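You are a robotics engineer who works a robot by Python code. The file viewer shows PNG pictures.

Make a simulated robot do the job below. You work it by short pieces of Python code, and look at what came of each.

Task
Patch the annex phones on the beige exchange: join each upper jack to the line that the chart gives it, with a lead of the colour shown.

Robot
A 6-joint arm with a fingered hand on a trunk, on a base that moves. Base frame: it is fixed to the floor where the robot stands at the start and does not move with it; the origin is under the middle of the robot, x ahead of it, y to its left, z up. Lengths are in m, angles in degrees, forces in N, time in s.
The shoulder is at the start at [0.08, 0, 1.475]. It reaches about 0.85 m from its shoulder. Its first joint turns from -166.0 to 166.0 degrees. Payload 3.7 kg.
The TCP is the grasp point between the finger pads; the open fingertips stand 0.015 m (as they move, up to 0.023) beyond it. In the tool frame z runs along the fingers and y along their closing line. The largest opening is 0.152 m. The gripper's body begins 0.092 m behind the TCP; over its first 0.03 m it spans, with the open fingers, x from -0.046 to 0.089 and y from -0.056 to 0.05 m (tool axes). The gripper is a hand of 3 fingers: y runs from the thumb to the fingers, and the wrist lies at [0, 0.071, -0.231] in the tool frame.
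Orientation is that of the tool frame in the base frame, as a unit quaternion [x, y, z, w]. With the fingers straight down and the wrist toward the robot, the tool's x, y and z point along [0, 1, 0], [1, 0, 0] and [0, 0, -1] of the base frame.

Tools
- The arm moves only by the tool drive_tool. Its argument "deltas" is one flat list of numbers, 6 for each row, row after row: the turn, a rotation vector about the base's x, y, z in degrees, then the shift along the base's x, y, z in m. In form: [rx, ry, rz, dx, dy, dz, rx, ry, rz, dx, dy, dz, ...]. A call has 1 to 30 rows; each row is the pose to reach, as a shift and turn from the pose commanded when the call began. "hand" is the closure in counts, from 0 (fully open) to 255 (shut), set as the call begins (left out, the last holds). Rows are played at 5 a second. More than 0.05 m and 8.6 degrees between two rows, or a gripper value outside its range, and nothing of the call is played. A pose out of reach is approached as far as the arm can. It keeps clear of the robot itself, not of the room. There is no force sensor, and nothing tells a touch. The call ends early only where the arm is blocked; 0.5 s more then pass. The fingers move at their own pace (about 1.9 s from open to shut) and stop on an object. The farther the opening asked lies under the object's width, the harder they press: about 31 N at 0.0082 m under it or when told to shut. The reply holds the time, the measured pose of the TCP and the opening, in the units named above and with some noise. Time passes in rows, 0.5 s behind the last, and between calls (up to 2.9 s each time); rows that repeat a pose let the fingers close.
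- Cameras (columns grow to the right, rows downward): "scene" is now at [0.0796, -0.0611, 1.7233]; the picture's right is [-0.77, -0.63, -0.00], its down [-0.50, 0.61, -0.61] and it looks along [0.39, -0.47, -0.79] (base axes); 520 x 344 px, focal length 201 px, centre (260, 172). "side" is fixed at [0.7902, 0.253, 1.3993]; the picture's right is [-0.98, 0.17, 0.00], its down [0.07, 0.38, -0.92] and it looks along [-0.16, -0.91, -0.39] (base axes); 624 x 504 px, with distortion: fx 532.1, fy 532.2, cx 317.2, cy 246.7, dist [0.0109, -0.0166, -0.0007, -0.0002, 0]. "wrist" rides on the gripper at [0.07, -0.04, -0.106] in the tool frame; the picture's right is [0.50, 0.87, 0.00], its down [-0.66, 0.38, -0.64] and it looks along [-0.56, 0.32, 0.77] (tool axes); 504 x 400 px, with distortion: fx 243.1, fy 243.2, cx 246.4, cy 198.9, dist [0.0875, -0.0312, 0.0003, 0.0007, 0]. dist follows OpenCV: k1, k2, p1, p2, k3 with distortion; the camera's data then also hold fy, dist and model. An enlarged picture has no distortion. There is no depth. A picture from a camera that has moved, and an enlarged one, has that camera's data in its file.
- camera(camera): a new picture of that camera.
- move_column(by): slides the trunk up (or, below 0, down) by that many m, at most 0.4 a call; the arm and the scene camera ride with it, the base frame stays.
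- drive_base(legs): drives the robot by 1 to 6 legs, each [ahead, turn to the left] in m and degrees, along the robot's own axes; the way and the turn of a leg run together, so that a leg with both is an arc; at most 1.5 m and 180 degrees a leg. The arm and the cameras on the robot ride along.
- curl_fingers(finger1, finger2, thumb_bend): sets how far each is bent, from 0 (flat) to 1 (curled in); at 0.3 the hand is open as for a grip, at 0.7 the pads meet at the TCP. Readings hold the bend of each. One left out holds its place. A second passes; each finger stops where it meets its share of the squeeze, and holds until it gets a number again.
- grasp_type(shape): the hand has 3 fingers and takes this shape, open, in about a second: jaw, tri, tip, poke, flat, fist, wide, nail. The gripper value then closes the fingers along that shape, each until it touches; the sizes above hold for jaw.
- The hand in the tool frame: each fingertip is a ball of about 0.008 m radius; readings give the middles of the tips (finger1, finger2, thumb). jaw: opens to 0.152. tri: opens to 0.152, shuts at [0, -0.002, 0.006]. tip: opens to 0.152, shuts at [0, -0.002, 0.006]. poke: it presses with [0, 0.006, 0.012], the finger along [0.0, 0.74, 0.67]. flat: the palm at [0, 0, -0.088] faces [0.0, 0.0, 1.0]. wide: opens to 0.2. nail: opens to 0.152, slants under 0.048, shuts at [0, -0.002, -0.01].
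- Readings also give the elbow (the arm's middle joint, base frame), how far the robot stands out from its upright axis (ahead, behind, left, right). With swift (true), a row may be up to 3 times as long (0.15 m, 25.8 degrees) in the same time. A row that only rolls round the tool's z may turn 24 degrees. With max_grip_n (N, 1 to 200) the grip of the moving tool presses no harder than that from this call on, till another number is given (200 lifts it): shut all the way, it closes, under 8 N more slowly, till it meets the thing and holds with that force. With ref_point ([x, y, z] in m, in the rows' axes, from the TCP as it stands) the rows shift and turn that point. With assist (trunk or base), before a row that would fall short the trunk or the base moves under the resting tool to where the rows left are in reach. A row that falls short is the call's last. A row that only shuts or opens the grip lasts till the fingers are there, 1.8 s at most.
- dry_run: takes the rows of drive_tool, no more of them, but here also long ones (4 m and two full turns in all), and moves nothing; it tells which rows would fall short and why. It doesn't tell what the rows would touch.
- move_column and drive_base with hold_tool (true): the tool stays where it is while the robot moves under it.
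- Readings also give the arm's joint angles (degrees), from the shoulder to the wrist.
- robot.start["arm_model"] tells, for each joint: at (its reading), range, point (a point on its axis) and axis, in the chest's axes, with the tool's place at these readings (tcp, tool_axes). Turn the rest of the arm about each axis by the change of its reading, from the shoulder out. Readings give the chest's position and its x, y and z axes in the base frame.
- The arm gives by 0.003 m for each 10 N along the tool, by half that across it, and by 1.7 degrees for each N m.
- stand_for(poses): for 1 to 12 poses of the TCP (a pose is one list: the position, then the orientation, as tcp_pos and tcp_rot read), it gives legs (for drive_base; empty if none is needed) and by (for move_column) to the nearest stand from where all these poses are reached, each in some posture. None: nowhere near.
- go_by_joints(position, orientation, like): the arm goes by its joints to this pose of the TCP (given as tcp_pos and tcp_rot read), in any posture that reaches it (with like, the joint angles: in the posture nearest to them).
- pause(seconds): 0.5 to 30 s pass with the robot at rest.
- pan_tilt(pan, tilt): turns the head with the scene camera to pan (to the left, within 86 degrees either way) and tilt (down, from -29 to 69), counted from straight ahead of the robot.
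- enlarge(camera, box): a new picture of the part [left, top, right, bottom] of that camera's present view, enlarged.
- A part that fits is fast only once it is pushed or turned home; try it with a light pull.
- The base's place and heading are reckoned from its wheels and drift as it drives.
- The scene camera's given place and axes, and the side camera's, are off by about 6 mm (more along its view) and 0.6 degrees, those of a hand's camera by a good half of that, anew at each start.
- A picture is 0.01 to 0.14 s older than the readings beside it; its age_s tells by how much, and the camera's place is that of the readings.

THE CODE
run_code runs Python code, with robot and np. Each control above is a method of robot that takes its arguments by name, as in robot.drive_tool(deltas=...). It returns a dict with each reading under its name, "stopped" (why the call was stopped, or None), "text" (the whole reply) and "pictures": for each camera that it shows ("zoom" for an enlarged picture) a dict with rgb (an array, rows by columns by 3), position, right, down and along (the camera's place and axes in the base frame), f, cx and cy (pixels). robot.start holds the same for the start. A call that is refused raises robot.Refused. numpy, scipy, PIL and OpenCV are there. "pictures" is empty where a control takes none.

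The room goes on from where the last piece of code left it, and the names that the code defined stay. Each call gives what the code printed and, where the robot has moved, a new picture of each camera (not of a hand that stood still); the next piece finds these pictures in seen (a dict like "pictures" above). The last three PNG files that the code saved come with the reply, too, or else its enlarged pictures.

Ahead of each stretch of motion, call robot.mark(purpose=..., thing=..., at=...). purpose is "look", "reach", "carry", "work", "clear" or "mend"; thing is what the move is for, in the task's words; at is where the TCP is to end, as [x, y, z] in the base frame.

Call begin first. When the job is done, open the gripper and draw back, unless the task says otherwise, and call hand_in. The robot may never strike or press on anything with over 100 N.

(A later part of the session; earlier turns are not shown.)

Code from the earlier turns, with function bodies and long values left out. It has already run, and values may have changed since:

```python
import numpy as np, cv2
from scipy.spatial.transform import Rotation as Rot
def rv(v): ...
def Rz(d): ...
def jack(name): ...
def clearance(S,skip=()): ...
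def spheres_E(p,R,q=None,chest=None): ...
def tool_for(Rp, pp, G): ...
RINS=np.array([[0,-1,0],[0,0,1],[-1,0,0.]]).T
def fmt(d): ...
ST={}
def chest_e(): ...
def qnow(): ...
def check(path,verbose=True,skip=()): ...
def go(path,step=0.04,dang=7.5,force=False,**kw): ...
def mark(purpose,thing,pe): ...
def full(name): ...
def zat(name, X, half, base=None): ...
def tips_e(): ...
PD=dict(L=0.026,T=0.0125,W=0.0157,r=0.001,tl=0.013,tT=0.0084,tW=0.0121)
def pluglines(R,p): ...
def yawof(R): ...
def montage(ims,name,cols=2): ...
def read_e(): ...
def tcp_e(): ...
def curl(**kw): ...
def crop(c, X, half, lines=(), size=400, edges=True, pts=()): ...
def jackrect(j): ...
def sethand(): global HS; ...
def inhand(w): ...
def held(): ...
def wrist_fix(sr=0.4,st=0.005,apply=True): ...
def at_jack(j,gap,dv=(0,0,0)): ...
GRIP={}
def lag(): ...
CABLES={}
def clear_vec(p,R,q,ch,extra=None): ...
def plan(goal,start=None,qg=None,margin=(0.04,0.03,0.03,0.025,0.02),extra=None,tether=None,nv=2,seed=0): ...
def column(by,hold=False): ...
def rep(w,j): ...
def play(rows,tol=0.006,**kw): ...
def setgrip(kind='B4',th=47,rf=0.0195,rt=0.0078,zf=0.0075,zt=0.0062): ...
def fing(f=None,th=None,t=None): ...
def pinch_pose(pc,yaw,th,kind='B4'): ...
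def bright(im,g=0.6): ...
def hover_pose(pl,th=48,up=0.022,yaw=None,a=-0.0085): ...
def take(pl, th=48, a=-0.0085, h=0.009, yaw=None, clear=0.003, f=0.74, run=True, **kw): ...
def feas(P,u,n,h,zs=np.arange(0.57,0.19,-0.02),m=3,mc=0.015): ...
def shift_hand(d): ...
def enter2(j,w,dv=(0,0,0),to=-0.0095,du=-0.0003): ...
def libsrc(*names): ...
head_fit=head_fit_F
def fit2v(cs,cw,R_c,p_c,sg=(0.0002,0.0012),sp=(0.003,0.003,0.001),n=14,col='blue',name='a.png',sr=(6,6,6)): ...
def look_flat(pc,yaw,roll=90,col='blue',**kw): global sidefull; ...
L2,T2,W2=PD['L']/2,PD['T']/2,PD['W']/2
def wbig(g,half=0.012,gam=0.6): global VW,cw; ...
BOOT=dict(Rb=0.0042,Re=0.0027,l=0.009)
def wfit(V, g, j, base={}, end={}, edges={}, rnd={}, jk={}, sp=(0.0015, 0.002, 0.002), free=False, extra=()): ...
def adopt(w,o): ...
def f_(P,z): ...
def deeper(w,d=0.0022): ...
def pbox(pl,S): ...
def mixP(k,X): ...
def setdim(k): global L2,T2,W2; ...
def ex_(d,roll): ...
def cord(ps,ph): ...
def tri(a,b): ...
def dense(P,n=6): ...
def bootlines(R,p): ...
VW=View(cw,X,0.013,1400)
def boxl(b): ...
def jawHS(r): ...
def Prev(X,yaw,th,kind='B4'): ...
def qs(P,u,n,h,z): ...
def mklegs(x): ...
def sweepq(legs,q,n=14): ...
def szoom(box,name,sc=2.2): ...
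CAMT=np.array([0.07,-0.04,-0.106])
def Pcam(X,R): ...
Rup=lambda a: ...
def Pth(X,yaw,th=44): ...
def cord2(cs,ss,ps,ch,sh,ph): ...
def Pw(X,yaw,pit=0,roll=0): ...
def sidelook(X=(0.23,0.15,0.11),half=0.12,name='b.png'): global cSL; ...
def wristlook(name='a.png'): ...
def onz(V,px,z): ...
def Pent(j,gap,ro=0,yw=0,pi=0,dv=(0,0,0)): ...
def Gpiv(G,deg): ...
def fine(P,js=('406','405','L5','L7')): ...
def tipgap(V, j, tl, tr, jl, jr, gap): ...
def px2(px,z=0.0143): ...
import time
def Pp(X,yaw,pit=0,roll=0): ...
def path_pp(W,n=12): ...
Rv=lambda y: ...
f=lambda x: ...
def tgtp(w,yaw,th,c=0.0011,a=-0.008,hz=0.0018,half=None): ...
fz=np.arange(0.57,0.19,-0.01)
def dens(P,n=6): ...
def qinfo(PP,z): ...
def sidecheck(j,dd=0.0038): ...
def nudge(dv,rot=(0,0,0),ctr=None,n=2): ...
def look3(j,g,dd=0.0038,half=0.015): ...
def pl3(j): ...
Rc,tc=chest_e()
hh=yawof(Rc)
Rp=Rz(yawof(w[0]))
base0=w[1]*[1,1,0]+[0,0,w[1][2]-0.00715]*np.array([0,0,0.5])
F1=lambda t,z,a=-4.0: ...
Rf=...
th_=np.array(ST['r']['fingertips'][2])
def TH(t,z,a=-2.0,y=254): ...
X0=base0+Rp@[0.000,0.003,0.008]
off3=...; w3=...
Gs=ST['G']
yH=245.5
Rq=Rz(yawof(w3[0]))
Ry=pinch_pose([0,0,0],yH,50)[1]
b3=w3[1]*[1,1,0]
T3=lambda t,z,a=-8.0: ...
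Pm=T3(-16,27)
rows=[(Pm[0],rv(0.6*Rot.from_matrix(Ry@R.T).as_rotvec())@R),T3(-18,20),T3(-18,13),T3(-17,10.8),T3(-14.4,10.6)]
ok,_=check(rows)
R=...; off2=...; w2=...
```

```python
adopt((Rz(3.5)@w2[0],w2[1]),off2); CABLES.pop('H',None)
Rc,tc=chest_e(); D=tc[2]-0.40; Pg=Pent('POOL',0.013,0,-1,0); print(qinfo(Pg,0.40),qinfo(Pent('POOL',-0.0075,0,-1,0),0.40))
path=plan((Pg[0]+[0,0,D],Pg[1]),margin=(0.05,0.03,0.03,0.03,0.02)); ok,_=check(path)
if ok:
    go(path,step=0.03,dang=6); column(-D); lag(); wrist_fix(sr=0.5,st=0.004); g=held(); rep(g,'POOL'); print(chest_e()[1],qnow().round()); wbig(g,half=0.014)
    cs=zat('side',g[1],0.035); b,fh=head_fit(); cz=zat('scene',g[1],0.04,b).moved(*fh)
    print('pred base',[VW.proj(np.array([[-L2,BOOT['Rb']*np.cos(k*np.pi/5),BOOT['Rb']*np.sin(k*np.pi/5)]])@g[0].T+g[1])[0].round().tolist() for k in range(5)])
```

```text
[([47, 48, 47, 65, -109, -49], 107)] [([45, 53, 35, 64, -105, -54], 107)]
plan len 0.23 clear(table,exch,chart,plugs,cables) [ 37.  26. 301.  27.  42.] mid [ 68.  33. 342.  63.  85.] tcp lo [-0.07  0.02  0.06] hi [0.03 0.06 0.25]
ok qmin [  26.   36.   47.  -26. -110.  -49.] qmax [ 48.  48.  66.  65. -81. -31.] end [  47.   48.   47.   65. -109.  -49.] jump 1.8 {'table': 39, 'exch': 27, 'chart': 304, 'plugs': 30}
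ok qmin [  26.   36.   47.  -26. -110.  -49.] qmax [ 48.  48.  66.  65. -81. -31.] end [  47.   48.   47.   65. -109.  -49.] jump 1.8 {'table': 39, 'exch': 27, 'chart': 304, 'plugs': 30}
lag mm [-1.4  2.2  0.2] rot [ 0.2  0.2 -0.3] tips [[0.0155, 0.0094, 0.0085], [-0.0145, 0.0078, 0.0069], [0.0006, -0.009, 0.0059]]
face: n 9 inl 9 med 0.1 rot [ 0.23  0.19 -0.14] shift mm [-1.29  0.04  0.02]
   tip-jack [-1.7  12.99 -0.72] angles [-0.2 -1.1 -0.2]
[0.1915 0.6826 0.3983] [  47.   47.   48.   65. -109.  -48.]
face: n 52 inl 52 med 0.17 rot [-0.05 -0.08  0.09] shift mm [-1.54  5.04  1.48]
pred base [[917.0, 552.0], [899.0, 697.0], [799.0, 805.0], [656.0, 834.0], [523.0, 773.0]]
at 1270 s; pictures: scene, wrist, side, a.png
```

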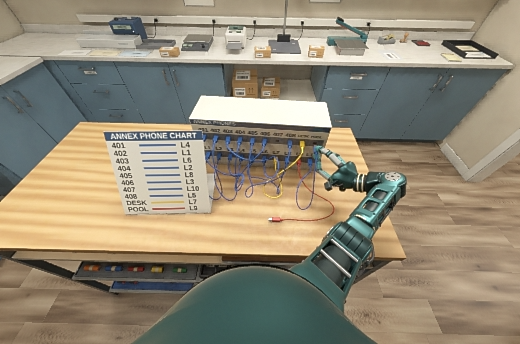

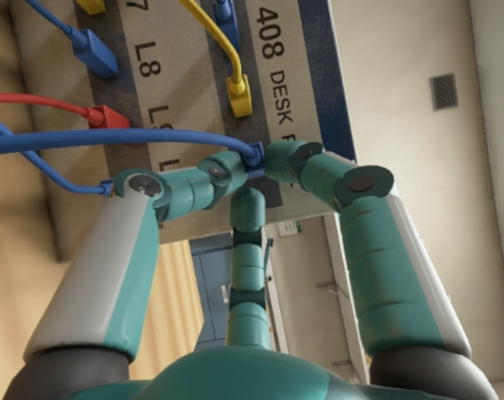

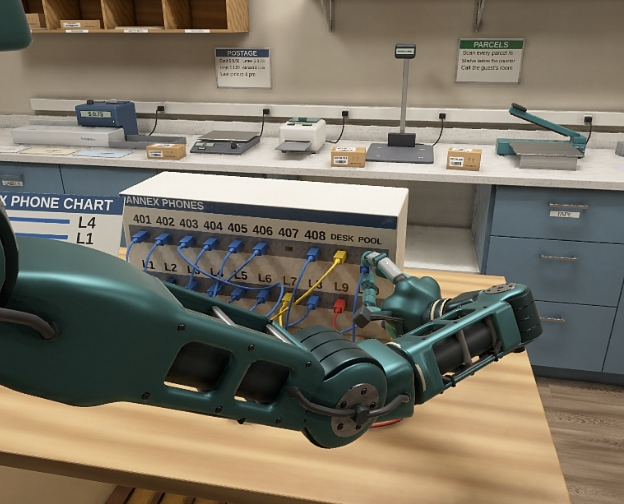

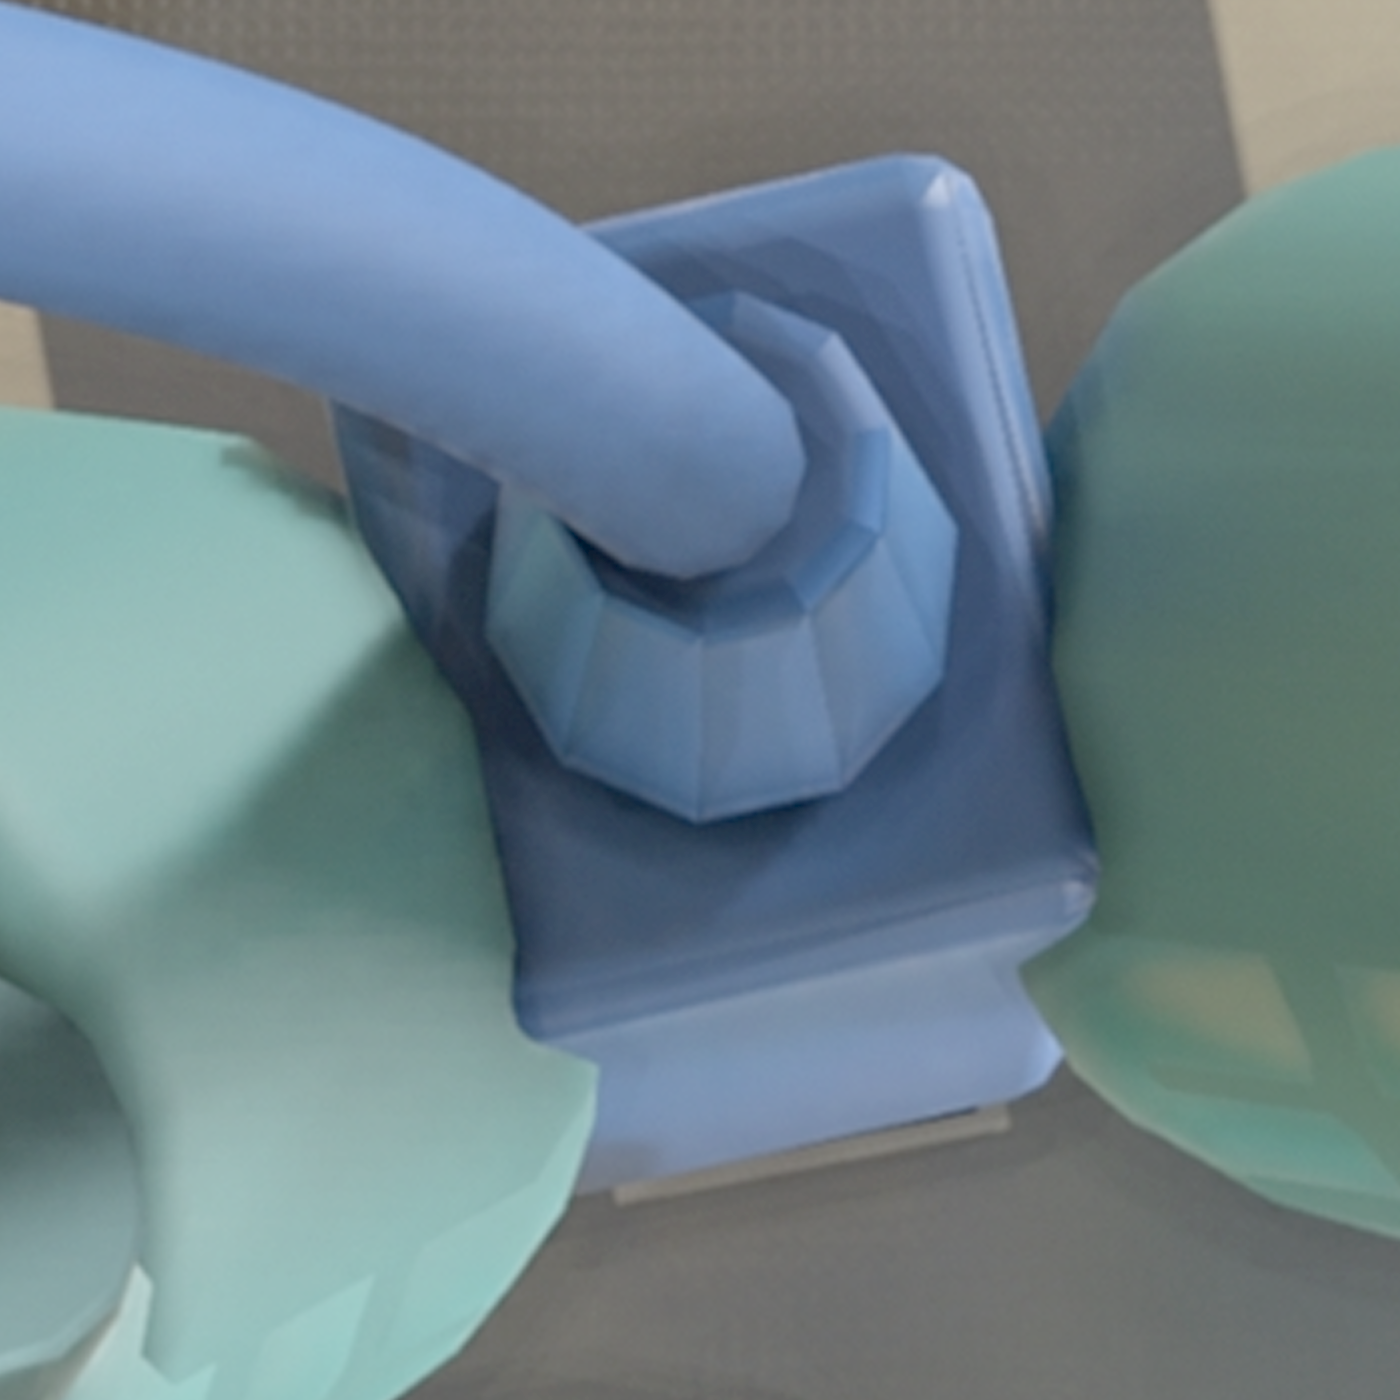

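```python
w,o=wfit(VW,g,'POOL',base={0:(958,530),1:(943,676),2:(844,790),3:(698,824),4:(563,763),5:(487,634)},end={8:(735,292),9:(833,335),0:(889,430),1:(880,535),2:(808,615),3:(702,643),4:(603,598)},edges={'-0-':[(610,220),(750,187),(870,159)],'+0+':[(640,1179),(800,1145),(960,1110)],'-+0':[(1003,260),(1032,380)],'--0':[(337,440),(345,490)]},jk={(-1,1,1):(1012,1131),(-1,-1,1):(617,1207)},sp=(0.0015,0.003,0.002))
wd=deeper(w,0.0038); rep(wd,'POOL'); Xc=wd[1]-wd[0][:,0]*0.012
montage([bright(crop(cs,Xc,0.015,pluglines(*wd)+bootlines(*wd),size=700,edges=False),0.6),bright(crop(cz,wd[1]+wd[0][:,0]*0.008,0.03,pluglines(*wd)+bootlines(*wd)+jackrect('POOL'),size=700,edges=False),0.6)],'a.png',cols=2)
```

```text
res [0.2, 0.4, 0.3, 0.8, 0.3, 0.2, 0.3, -0.1, -0.1, 0.4, 0.1, 0.8, 0.1, 0.1, 0.4, -0.0, 0.2, -0.6, -0.2, -0.0, -0.3, 0.2, -0.3, -0.8, -0.4, -0.3, 0.5, 0.0, -0.3, -0.2, 0.3, 0.5, -0.2, -0.9, -0.1, 0.9, -0.1, -0.1, 0.0, 0.1]
cam off [ 0.05 -0.2  -0.13] boot [4.34 2.91 9.81] sd [0.2 0.1 0.2 0.5 0.1 0.1]
   tip-jack [-2.24 15.76 -0.8 ] angles [-1.6 -1.4 -1.2]
   pinch in plug [[-4.6, 12.7, 3.9], [-4.8, -11.1, 3.2]]
   tip-jack [-1.67 12.01 -0.78] angles [-1.6 -1.4 -1.2]
at 1270 s; pictures: a.png
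```

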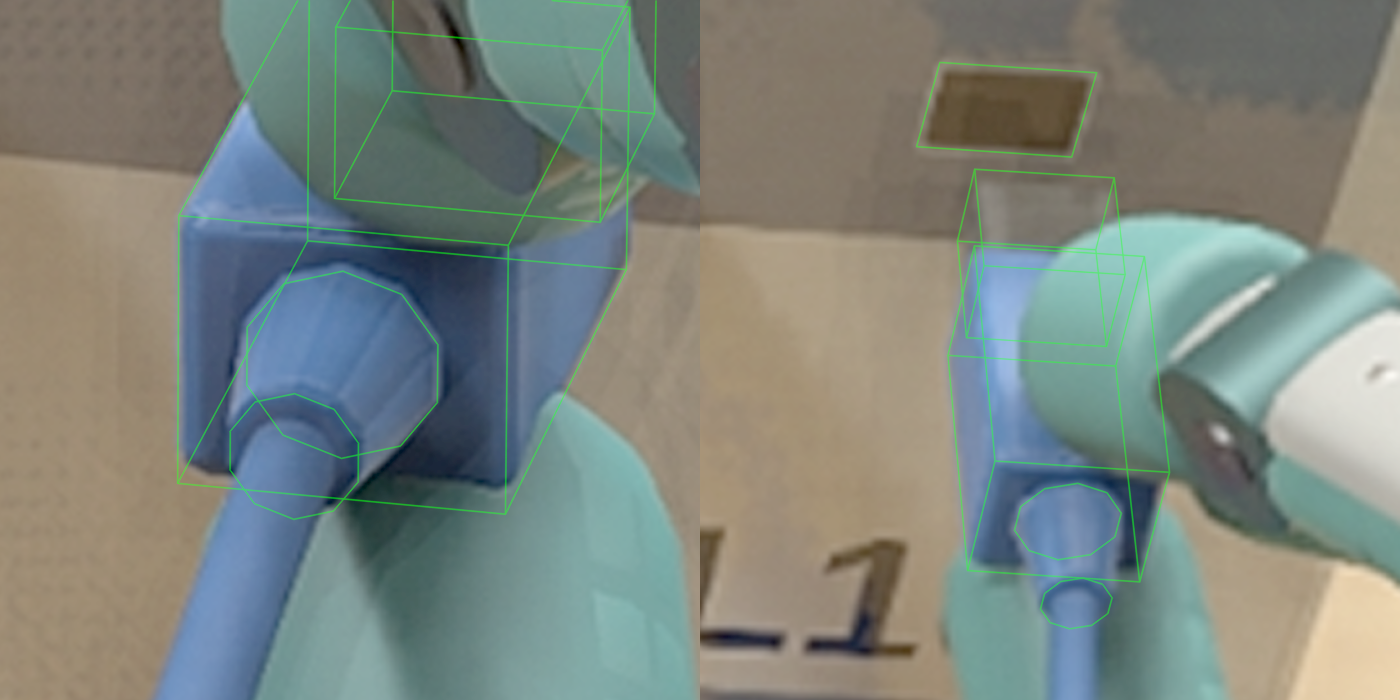

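```python
adopt(wd,o); go([Pent('POOL',0.0022,-0.4,-1.0,-0.3,dv=(0,0,0.0002))],step=0.006,dang=2.5); lag(); wrist_fix(sr=0.3,st=0.003); rep(held(),'POOL')
ST['what']='blue lead 407-L10 (rest to change grip)'; okk=enter2('POOL',held(),dv=(0,0,0.0002),to=-0.0080,du=0); ST['what']='blue lead 407-L10'; print(okk); g=sidecheck('POOL')
```

```text
ok qmin [  46.   50.   40.   65. -107.  -52.] qmax [  46.   50.   40.   65. -107.  -52.] end [  46.   50.   40.   65. -107.  -52.] jump 7.6 {'table': 94, 'exch': 14, 'chart': 372, 'plugs': 33}
lag mm [ 1.6  0.7 -0.1] rot [-0.   0.4 -0. ] tips [[0.0155, 0.0094, 0.0085], [-0.0145, 0.0078, 0.0069], [-0.0002, -0.0089, 0.0055]]
face: n 9 inl 9 med 0.18 rot [ 0.07  0.32 -0.04] shift mm [ 1.1   0.83 -0.2 ]
   tip-jack [ 0.99  3.01 -0.31] angles [-0.7 -1.  -0.4]
lag mm [-2.2  0.8 -0.4] rot [-0.   0.1  0.1] tips [[0.0155, 0.0094, 0.0085], [-0.0145, 0.0078, 0.0069], [-0.0002, -0.0089, 0.0055]]
held back mm 0.9
lag mm [-2.   2.5  1.8] rot [-0.1 -0.   0.2] tips [[0.0155, 0.0094, 0.0085], [-0.0145, 0.0078, 0.0069], [-0.0002, -0.0089, 0.0055]]
True
face: n 10 inl 10 med 0.12 rot [ 0.04 -0.06  0.1 ] shift mm [-1.62 -1.13  0.24]
   tip-jack [-1.33 -6.63  0.34] angles [-0.7 -0.9 -0.4]
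actual-cmd [-1.39  1.36  0.15]
face: n 51 inl 51 med 0.15 rot [-0.06 -0.08  0.09] shift mm [-1.43  5.65  2.5 ]
at 1274 s; pictures: scene, wrist, side, a.png
```

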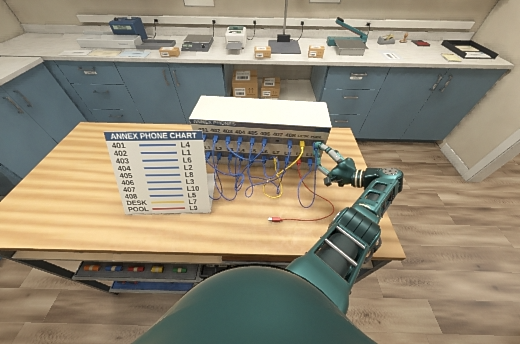

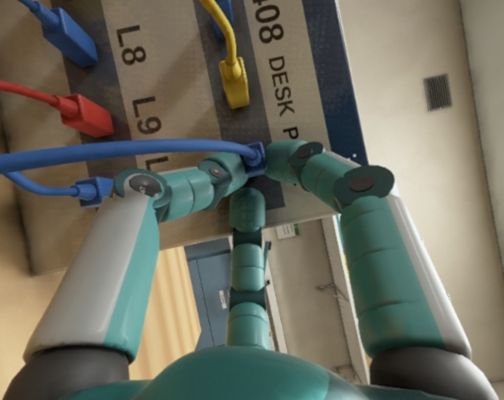

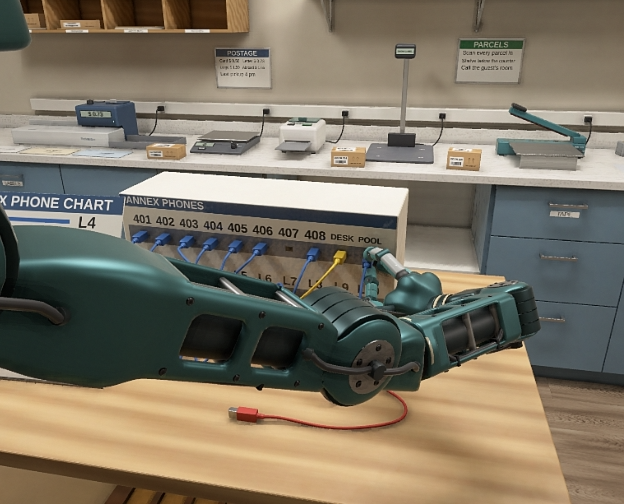

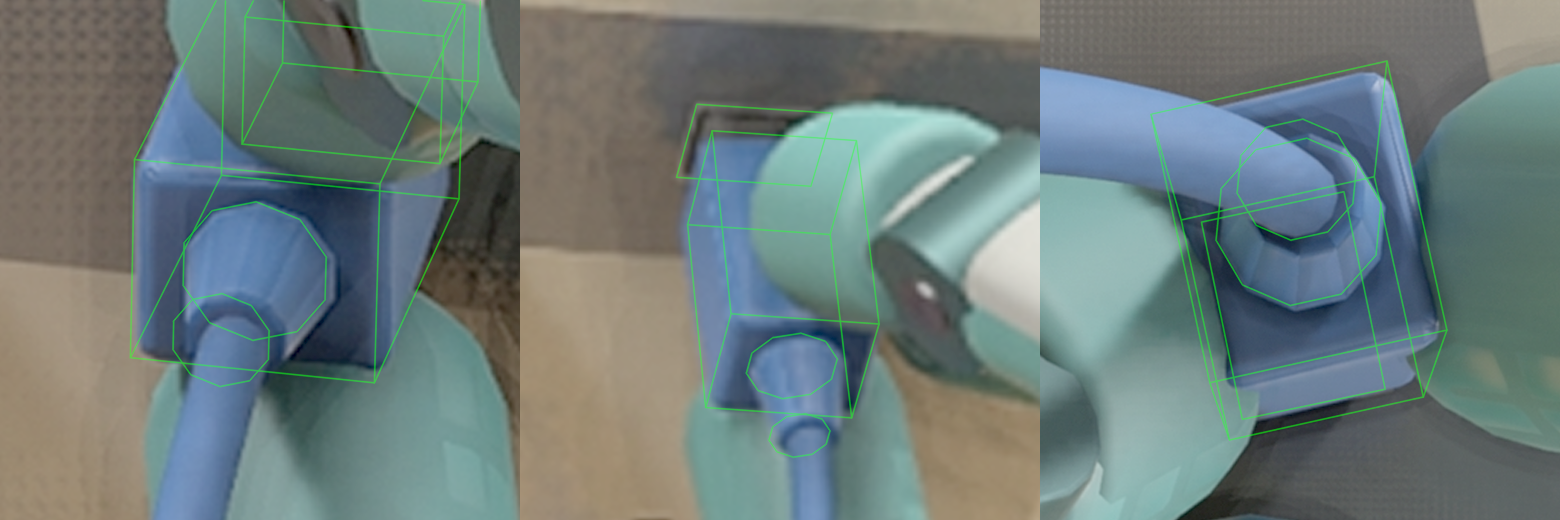

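```python
p,R=tcp_e(); play([(p+[0.0006,0.0009,0],R)],tol=0.012); mark('clear',ST['what']+': change grip',p+[-0.028,0.017,0.115]); curl(finger1=0.595,finger2=0.668,thumb_bend=0.665); sethand()
p,R=tcp_e(); rows=[(p+[-0.011,0.005,0],R),(p+[-0.024,0.013,0.001],R),(p+[-0.03,0.017,0.003],R)]; ok,_=check(rows)
if ok:
    play(rows); lag(); column(0.115); print(chest_e()[1],qnow().round())
    sidefull=full('side'); b,fh=head_fit(); hb=b.moved(*fh)
    plP=(RINS,jack('POOL')+[-0.0005,L2+PD['tl']-0.0064,0]); cs=zat('side',plP[1],0.03,sidefull); cz=zat('scene',plP[1],0.035,b).moved(*fh)
    czz=zat('scene',[0.12,0.1,0.08],0.15,b).moved(*fh)
    montage([crop(cs,plP[1],0.03,pluglines(*plP)+bootlines(*plP),size=516,edges=False),crop(cz,plP[1],0.03,pluglines(*plP)+bootlines(*plP),size=516,edges=False),cv2.resize(czz.rgb,(780,516))],'a.png',cols=3)
```

```text
ok qmin [  46.   54.   30.   63. -107.  -58.] qmax [  49.   56.   33.   64. -106.  -56.] end [  49.   56.   30.   63. -107.  -58.] jump 2.6 {'table': 94, 'exch': 10, 'chart': 382, 'plugs': 42}
lag mm [ 1.2 -0.8 -0.3] rot [-0.   0.   0.1] tips [[0.0254, 0.0151, 0.0057], [-0.0145, 0.0078, 0.0069], [-0.0006, -0.0159, 0.0052]]
[0.1908 0.683  0.5121] [  49.   56.   28.   63. -106.  -59.]
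face: n 58 inl 58 med 0.19 rot [-0.07 -0.09  0.09] shift mm [-1.22  5.17  1.14]
at 1278 s; pictures: scene, wrist, side
```

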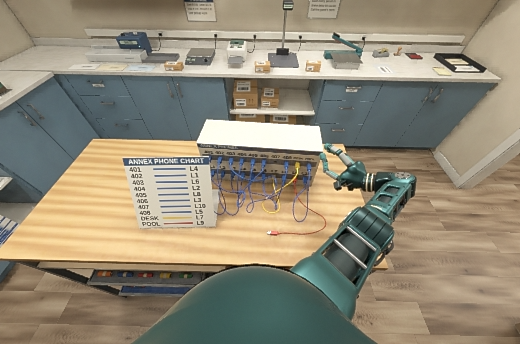

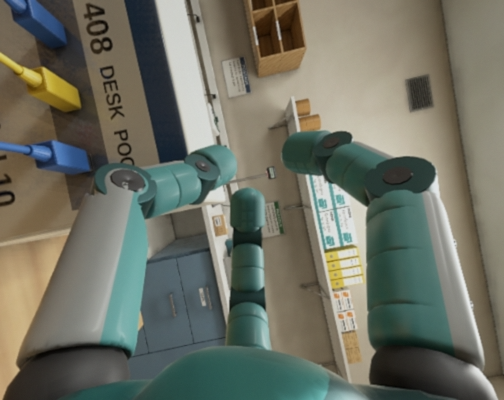

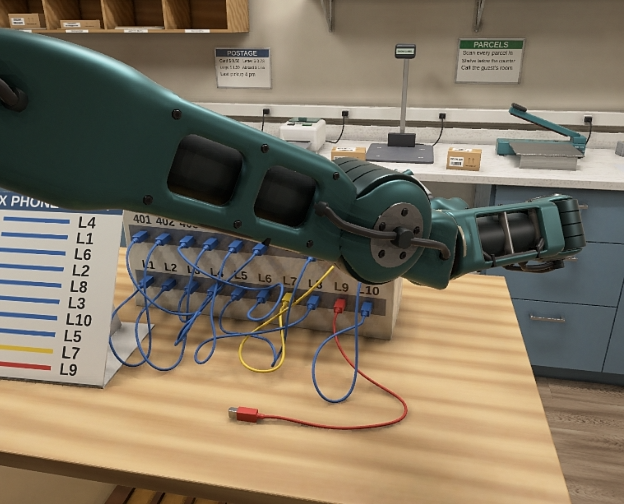

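```python
montage([crop(cz,plP[1],0.03,pluglines(*plP)+bootlines(*plP),size=516,edges=False),cv2.resize(czz.rgb,(780,516))],'b.png',cols=2)
setgrip('B4',48); Ph=hover_pose(plP,th=48,up=0.027,yaw=-93); print(fmt(clearance(spheres_E(*Ph,None,chest_e()))))
path=plan(Ph); ok,_=check(path)
if ok:
    mark('reach',ST['what'],Ph[0]-[0,0,0.027]); curl(finger1=0.595,finger2=0.668,thumb_bend=0.70); sethand(); go(path); lag(); wrist_fix(sr=0.5,st=0.004)
    w,off=look_flat(plP[1],-90,roll=90,sr=(4,5,5),sp=(0.0015,0.001,0.001))
```

```text
{'table': 167, 'exch': 10, 'chart': 318, 'plugs': 19}
plan len 0.16 clear(table,exch,chart,plugs,cables) [168.  10. 296.  19.  28.] mid [172.  30. 337.  57.  65.] tcp lo [-0.02  0.03  0.19] hi [0.03 0.07 0.27]
ok qmin [  21.   34.   31.  -21. -112.  -60.] qmax [  49.   56.   97.   62. -103.  -58.] end [  21.   34.   94.  -21. -103.  -58.] jump 2.5 {'table': 167, 'exch': 10, 'chart': 296, 'plugs': 19}
ok qmin [  21.   34.   30.  -21. -112.  -60.] qmax [  49.   56.   97.   62. -103.  -58.] end [  21.   34.   94.  -21. -103.  -58.] jump 2.3 {'table': 170, 'exch': 10, 'chart': 296, 'plugs': 19}
lag mm [0.7 0.5 0.1] rot [0.  0.1 0.2] tips [[0.0254, 0.0151, 0.0057], [-0.0145, 0.0078, 0.0069], [0.0004, -0.0088, 0.0063]]
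face: n 4 inl 4 med 0.18 rot [0.05 0.2  0.03] shift mm [-0.01 -0.07 -0.97]
score 94.6 [0.0413 0.0251 0.1547] yaw -90.9 tilt [87.7  0.5 -0.5] off [[0.0, -0.1, -0.1], [-1.2, 0.5, 0.5]]
tips (a,t,z) [[-10.4, 18.6, 178.2], [6.5, -14.8, 194.0], [-8.8, -16.0, 177.8]]
at 1282 s; pictures: scene, wrist, side, b.png, a.png
```

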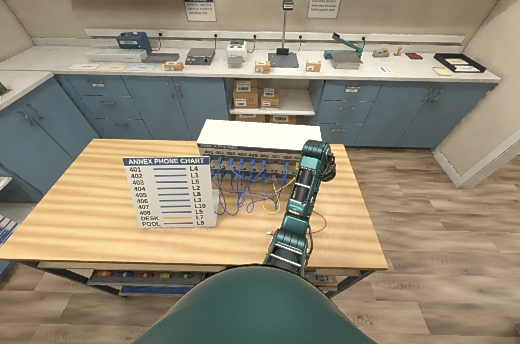

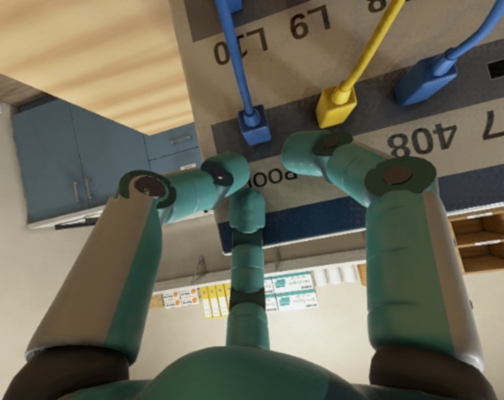

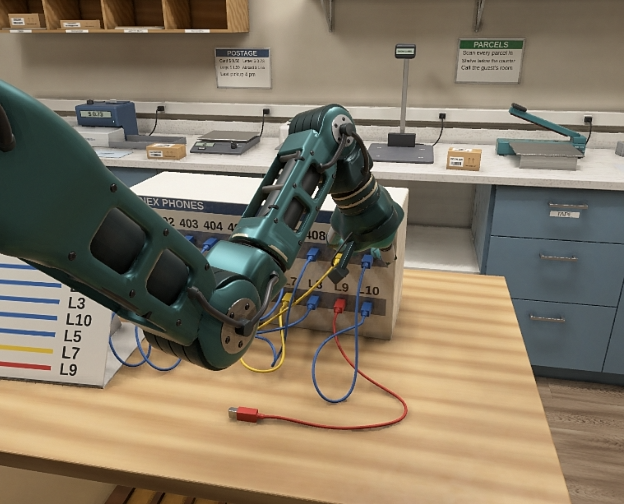

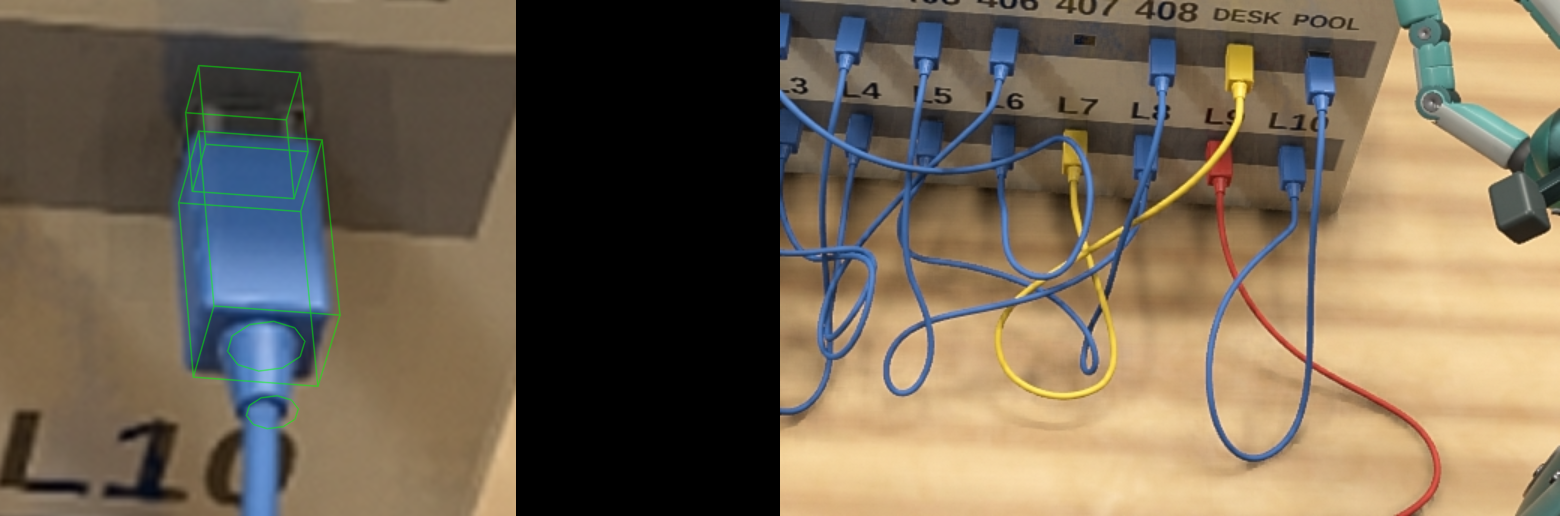

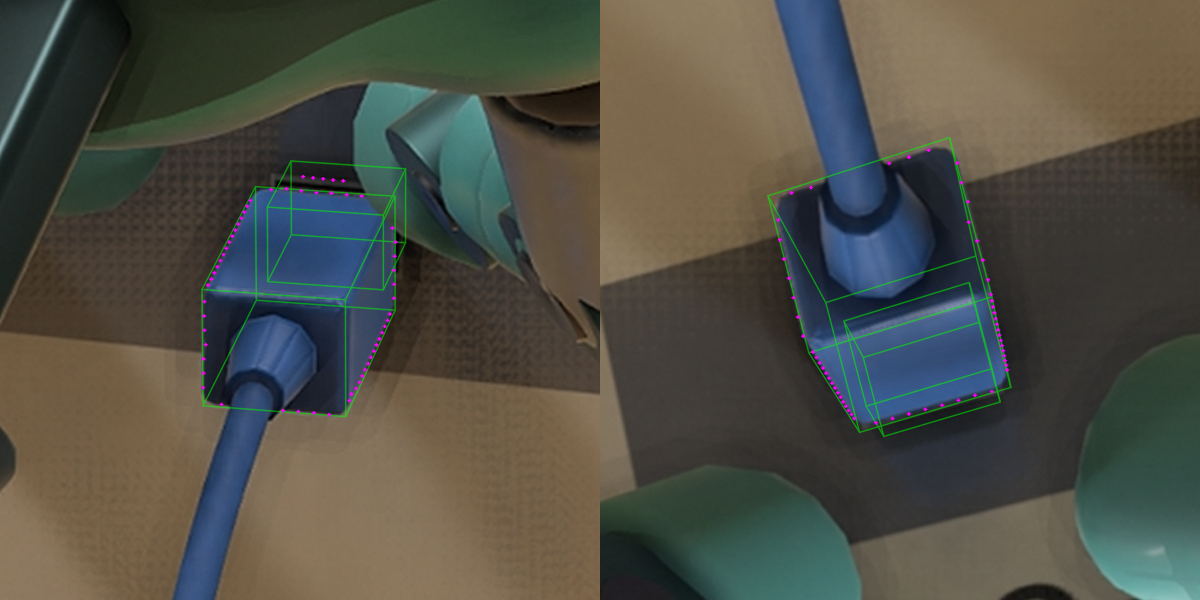

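```python
plP=(RINS,np.array([0.0421,0.0200,0.1520])); take(plP,a=-0.0078,h=0.0074,yaw=-93)
T=np.array(ST['r']['fingertips']); ap=1e3*np.linalg.norm(T[0]-T[2])
if 25<ap<27.2:
    mark('carry',ST['what']+' to jack 407',jack('407')+[0,0.035,0.005])
    p,R=tcp_e(); play([(p+[0.0017,0,0],R),(p+[0.0017,0.005,0],R),(p+[0.0017,0.012,0],R),(p+[0.002,0.02,0.002],R)],tol=0.012); lag(); wrist_fix(sr=0.4,st=0.004)
    g=held(); rep(g,'POOL'); look3('POOL',g)
print(CABLES.keys())
```

```text
ok qmin [  21.   33.   90.  -21. -102.  -58.] qmax [ 21.  34.  92. -21. -98. -56.] end [ 21.  33.  90. -21. -99. -56.] jump 1.7 {'table': 145, 'exch': 5, 'chart': 292, 'plugs': -1}
lag mm [-0.7 -1.   0.6] rot [-0.  -0.4  0.3] tips [[0.0254, 0.0151, 0.0057], [-0.0145, 0.0078, 0.0069], [0.0004, -0.0088, 0.0063]]
balls (a,t,height) mm  left [-9.  19.4  7.2] right [ -8.  -15.2   6.7] tucked [  7.3 -14.3  22.9]
bend [0.63, 0.66, 0.7] [[0.0181, 0.01, 0.0084], [-0.0145, 0.0078, 0.0069], [-0.0005, -0.0085, 0.0076]]
tips apart 26.2
lag mm [0.6 0.  0.4] rot [ 0.1 -0.4  0.2] tips [[0.0181, 0.01, 0.0084], [-0.0145, 0.0078, 0.0069], [-0.0005, -0.0085, 0.0076]]
face: n 7 inl 7 med 0.1 rot [ 0.03 -0.46  0.16] shift mm [-0.26 -0.82 -0.55]
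   tip-jack [ 0.21 12.81  1.18] angles [ 0.5  0.2 -0. ]
dict_keys(['B', 'G', 'Y', 'F', 'E', 'R'])
at 1286 s; pictures: scene, wrist, side, a.png
```

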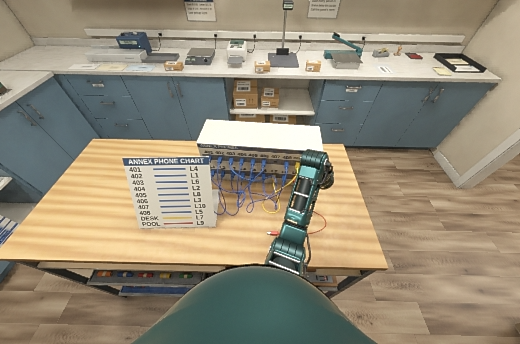

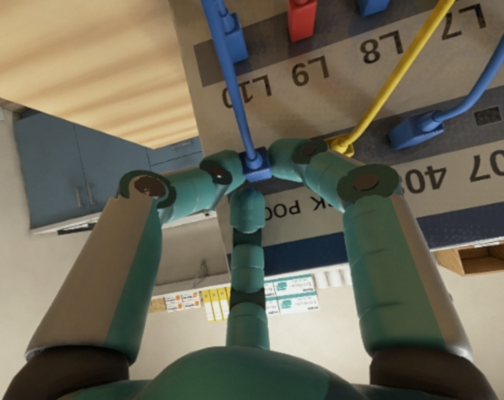

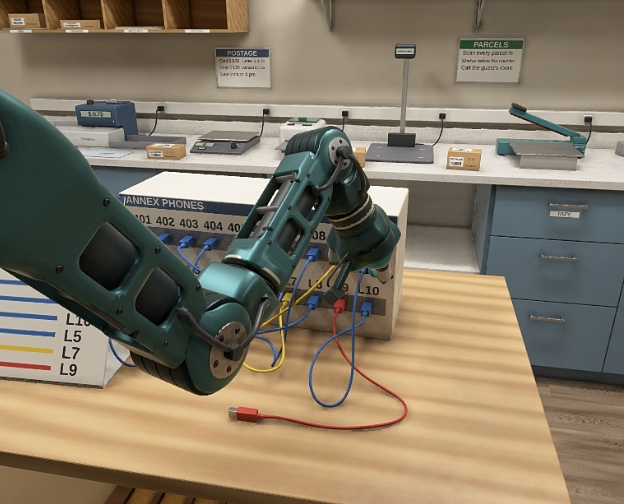

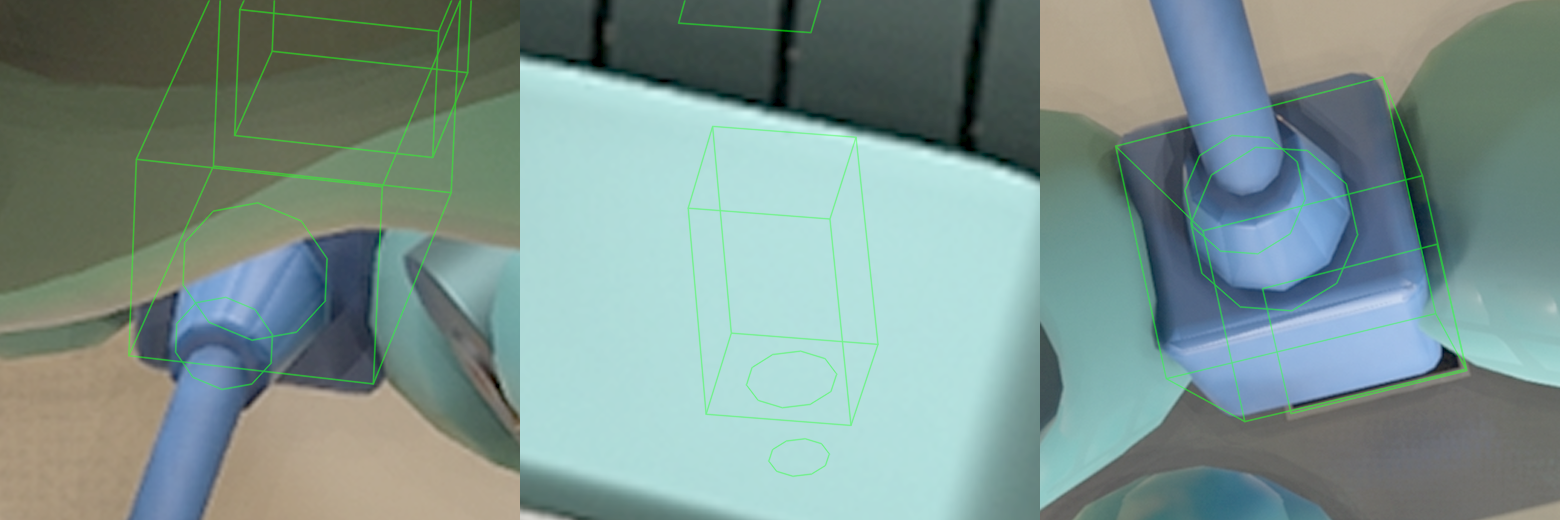

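```python
print(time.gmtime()[3:6], 'cmd-read',((tcp_e()[0]-read_e()[0])*1e3).round(1), ST['r']['fingertips'])
Rc,tc=chest_e(); hh=yawof(Rc); X0=held()[1]; print(X0,tc)
def Pj_(X,ang=(0,0,0)): return tool_for(RINS@rv(np.radians(ang)),np.array(X,float),ST['G'])
for X in ([0.05,0.06,0.19],[0.11,0.07,0.195],[0.17,0.065,0.19],[0.179,0.05,0.165],[0.179,0.04,0.152],[0.179,0.017,0.152]):
    P=Pj_(X); print(X,feas(P,tc[0],tc[1],hh,fz),(clear_vec(*P,None,chest_e())*1e3).round(),fine(P,('406','408','DESK')),'cam',(P[0]+P[1]@np.array(CAMT)).round(3))
```

```text
(19, 5, 30) cmd-read [-0.2 -0.5 -0.6] [[0.0181, 0.01, 0.0084], [-0.0145, 0.0078, 0.0069], [-0.0005, -0.0085, 0.0076]]
[0.0419 0.0392 0.1533] [0.1906 0.6814 0.5114]
[0.05, 0.06, 0.19] 50-57 [182.  45. 309.  39.  44.] 406 146.9/146.4 408 72.5/68.9 DESK 44.9/38.1 cam [0.064 0.199 0.213]
[0.11, 0.07, 0.195] 54-57 [187.  55. 249.  46.  42.] 406 103.6/99.2 408 53.1/41.6 DESK 53.6/41.6 cam [0.124 0.209 0.218]
[0.17, 0.065, 0.19] 55-57 [182.  50. 189.  42.  40.] 406 56.1/50.4 408 49.0/39.9 DESK 74.9/71.1 cam [0.184 0.204 0.213]
[0.179, 0.05, 0.165] 52-57 [157.  35. 182.  24.  19.] 406 30.9/23.9 408 30.9/24.6 DESK 68.5/62.5 cam [0.193 0.189 0.188]
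[0.179, 0.04, 0.152] 50-57 [144.  25. 184.  16.  10.] 406 23.6/12.9 408 21.5/15.9 DESK 62.1/56.7 cam [0.193 0.179 0.175]
[0.179, 0.017, 0.152] 48-57 [144.   2. 189.   2.   7.] 406 7.0/8.8 408 11.9/6.4 DESK 51.7/46.6 cam [0.193 0.156 0.175]
at 1286 s; pictures: none, as the robot has not moved
```

```python
column(0.04); X0=held()[1]
from scipy.interpolate import PchipInterpolator
W=np.array([X0,[0.075,0.052,0.193],[0.14,0.055,0.192],[0.174,0.05,0.178],[0.1792,0.043,0.16],[0.1792,0.0395,0.1525]]); s=np.r_[0,np.cumsum(np.linalg.norm(np.diff(W,axis=0),axis=1))]
path=[Pj_(x) for x in PchipInterpolator(s,W)(np.linspace(0,s[-1],40))[1:]]; ok,_=check(path)
print(np.array([clear_vec(*P,None,chest_e()) for P in path]).min(0).round(3))
if ok:
    go(path,step=0.022,dang=5); lag(); wrist_fix(sr=0.4,st=0.004); g=held(); rep(g,'407'); wbig(g,half=0.014); cs=zat('side',g[1],0.035)
    print('pred base',[VW.proj(np.array([[-L2,BOOT['Rb']*np.cos(k*np.pi/5),BOOT['Rb']*np.sin(k*np.pi/5)]])@g[0].T+g[1])[0].round().tolist() for k in (0,1,2,9)])
    print('jack',{(a,b):VW.proj(np.array([jack('407')+[a*0.0071,0,b*0.00525]]))[0].round().tolist() for a in (1,-1) for b in (1,-1)})
```

```text
ok qmin [   3.   24.   96.  -28. -109.  -57.] qmax [  21.   29.  104.  -21. -102.  -41.] end [   3.   24.   96.  -27. -102.  -41.] jump 1.0 {'table': 144, 'exch': 24, 'chart': 182, 'plugs': 16}
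[0.144 0.024 0.182 0.016 0.01 ]
ok qmin [   3.   24.   96.  -28. -109.  -57.] qmax [  21.   29.  104.  -21. -102.  -41.] end [   3.   24.   96.  -27. -102.  -41.] jump 1.0 {'table': 144, 'exch': 24, 'chart': 182, 'plugs': 16}
lag mm [-1.3 -1.6  0.1] rot [-0.2  0.2  0.2] tips [[0.0181, 0.01, 0.0084], [-0.0145, 0.0078, 0.0069], [-0.0005, -0.0085, 0.0076]]
face: n 8 inl 8 med 0.16 rot [-0.14  0.15 -0.  ] shift mm [-0.77 -0.76  0.44]
   tip-jack [-0.84 12.34  1.27] angles [-0.1 -0.   0.1]
pred base [[678.0, 843.0], [534.0, 832.0], [426.0, 738.0], [803.0, 766.0]]
jack {(1, 1): [1233.0, 1016.0], (1, -1): [1146.0, 623.0], (-1, 1): [701.0, 1141.0], (-1, -1): [616.0, 752.0]}
at 1290 s; pictures: scene, wrist, side, a.png
```

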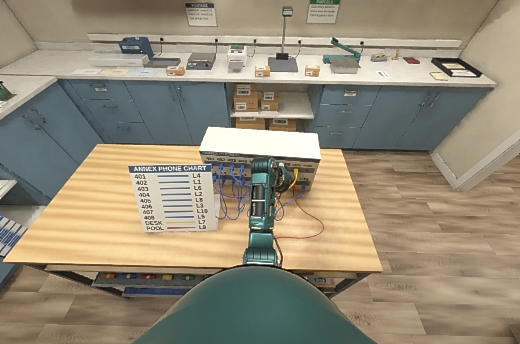

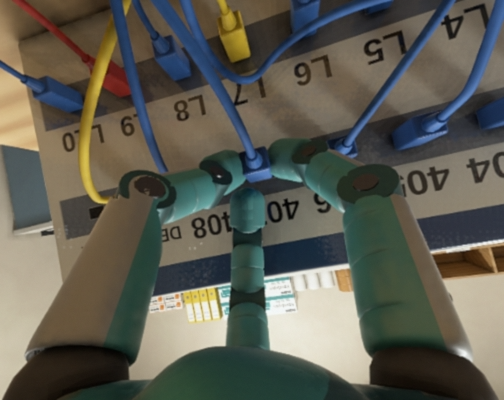

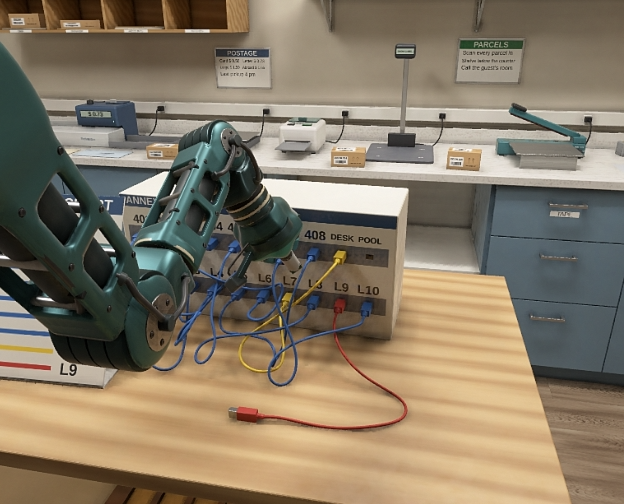

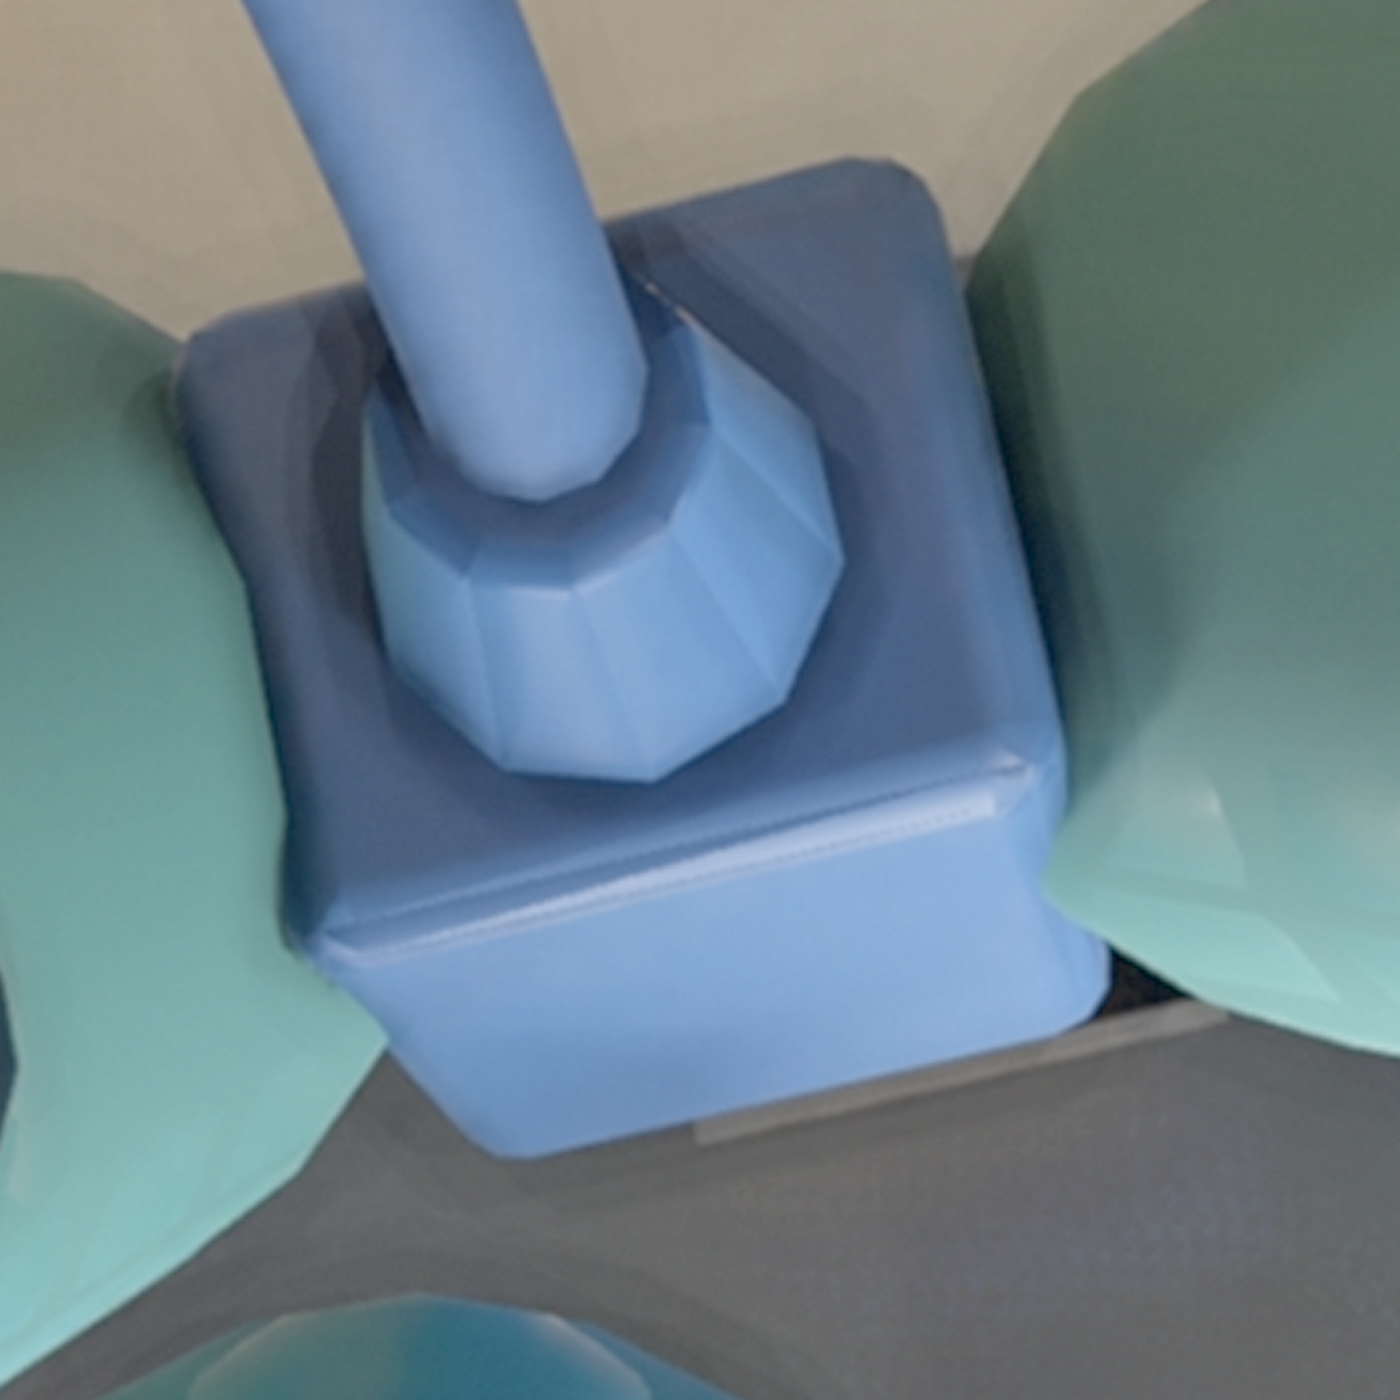

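```python
w,o=wfit(VW,g,'407',base={0:(651,783),1:(504,771),2:(394,672),9:(785,704),8:(843,562),7:(810,420)},end={0:(573,592),1:(469,581),2:(388,512),9:(668,524),8:(711,425),7:(692,325)},edges={'--0':[(270,305),(640,211),(800,168)],'++0':[(580,1146),(800,1094),(1020,1041)],'-0-':[(955,265),(1000,450),(1045,660)],'0++':[(410,1075),(460,1128)]},jk={(1,1,1):(1227,1020),(-1,1,1):(697,1145)},sp=(0.0015,0.002,0.002))
wd=deeper(w,0.0038); rep(wd,'407'); Xc=wd[1]-wd[0][:,0]*0.012
montage([bright(crop(cs,Xc,0.018,pluglines(*wd)+bootlines(*wd),size=700,edges=False),0.6),bright(crop(cs,Xc,0.018,[],size=700,edges=False),0.6)],'a.png',cols=2)
```

```text
res [1.3, 0.2, 1.1, 0.4, 1.0, 1.3, 0.1, 0.4, 0.6, 1.5, 0.8, 1.0, 0.8, -1.5, -0.2, -0.6, -0.0, -0.6, 0.5, 1.2, 0.6, 0.9, -0.4, -0.2, -1.8, -1.6, -0.8, 0.1, 0.2, 0.6, -1.3, -2.2, -1.3, 0.6, 0.7, 0.4, -0.0, -0.3, -0.1]
cam off [ 0.13 -0.18 -0.08] boot [ 4.34  2.91 10.  ] sd [0.2 0.1 0.1 0.5 0.1 0.1]
   tip-jack [-2.16 15.53  2.28] angles [-0.4 -2.3  2.5]
   pinch in plug [[-3.2, 0.3, -13.4], [-2.7, 0.2, 12.9]]
   tip-jack [-2.51 11.8   1.63] angles [-0.4 -2.3  2.5]
at 1290 s; pictures: a.png
```

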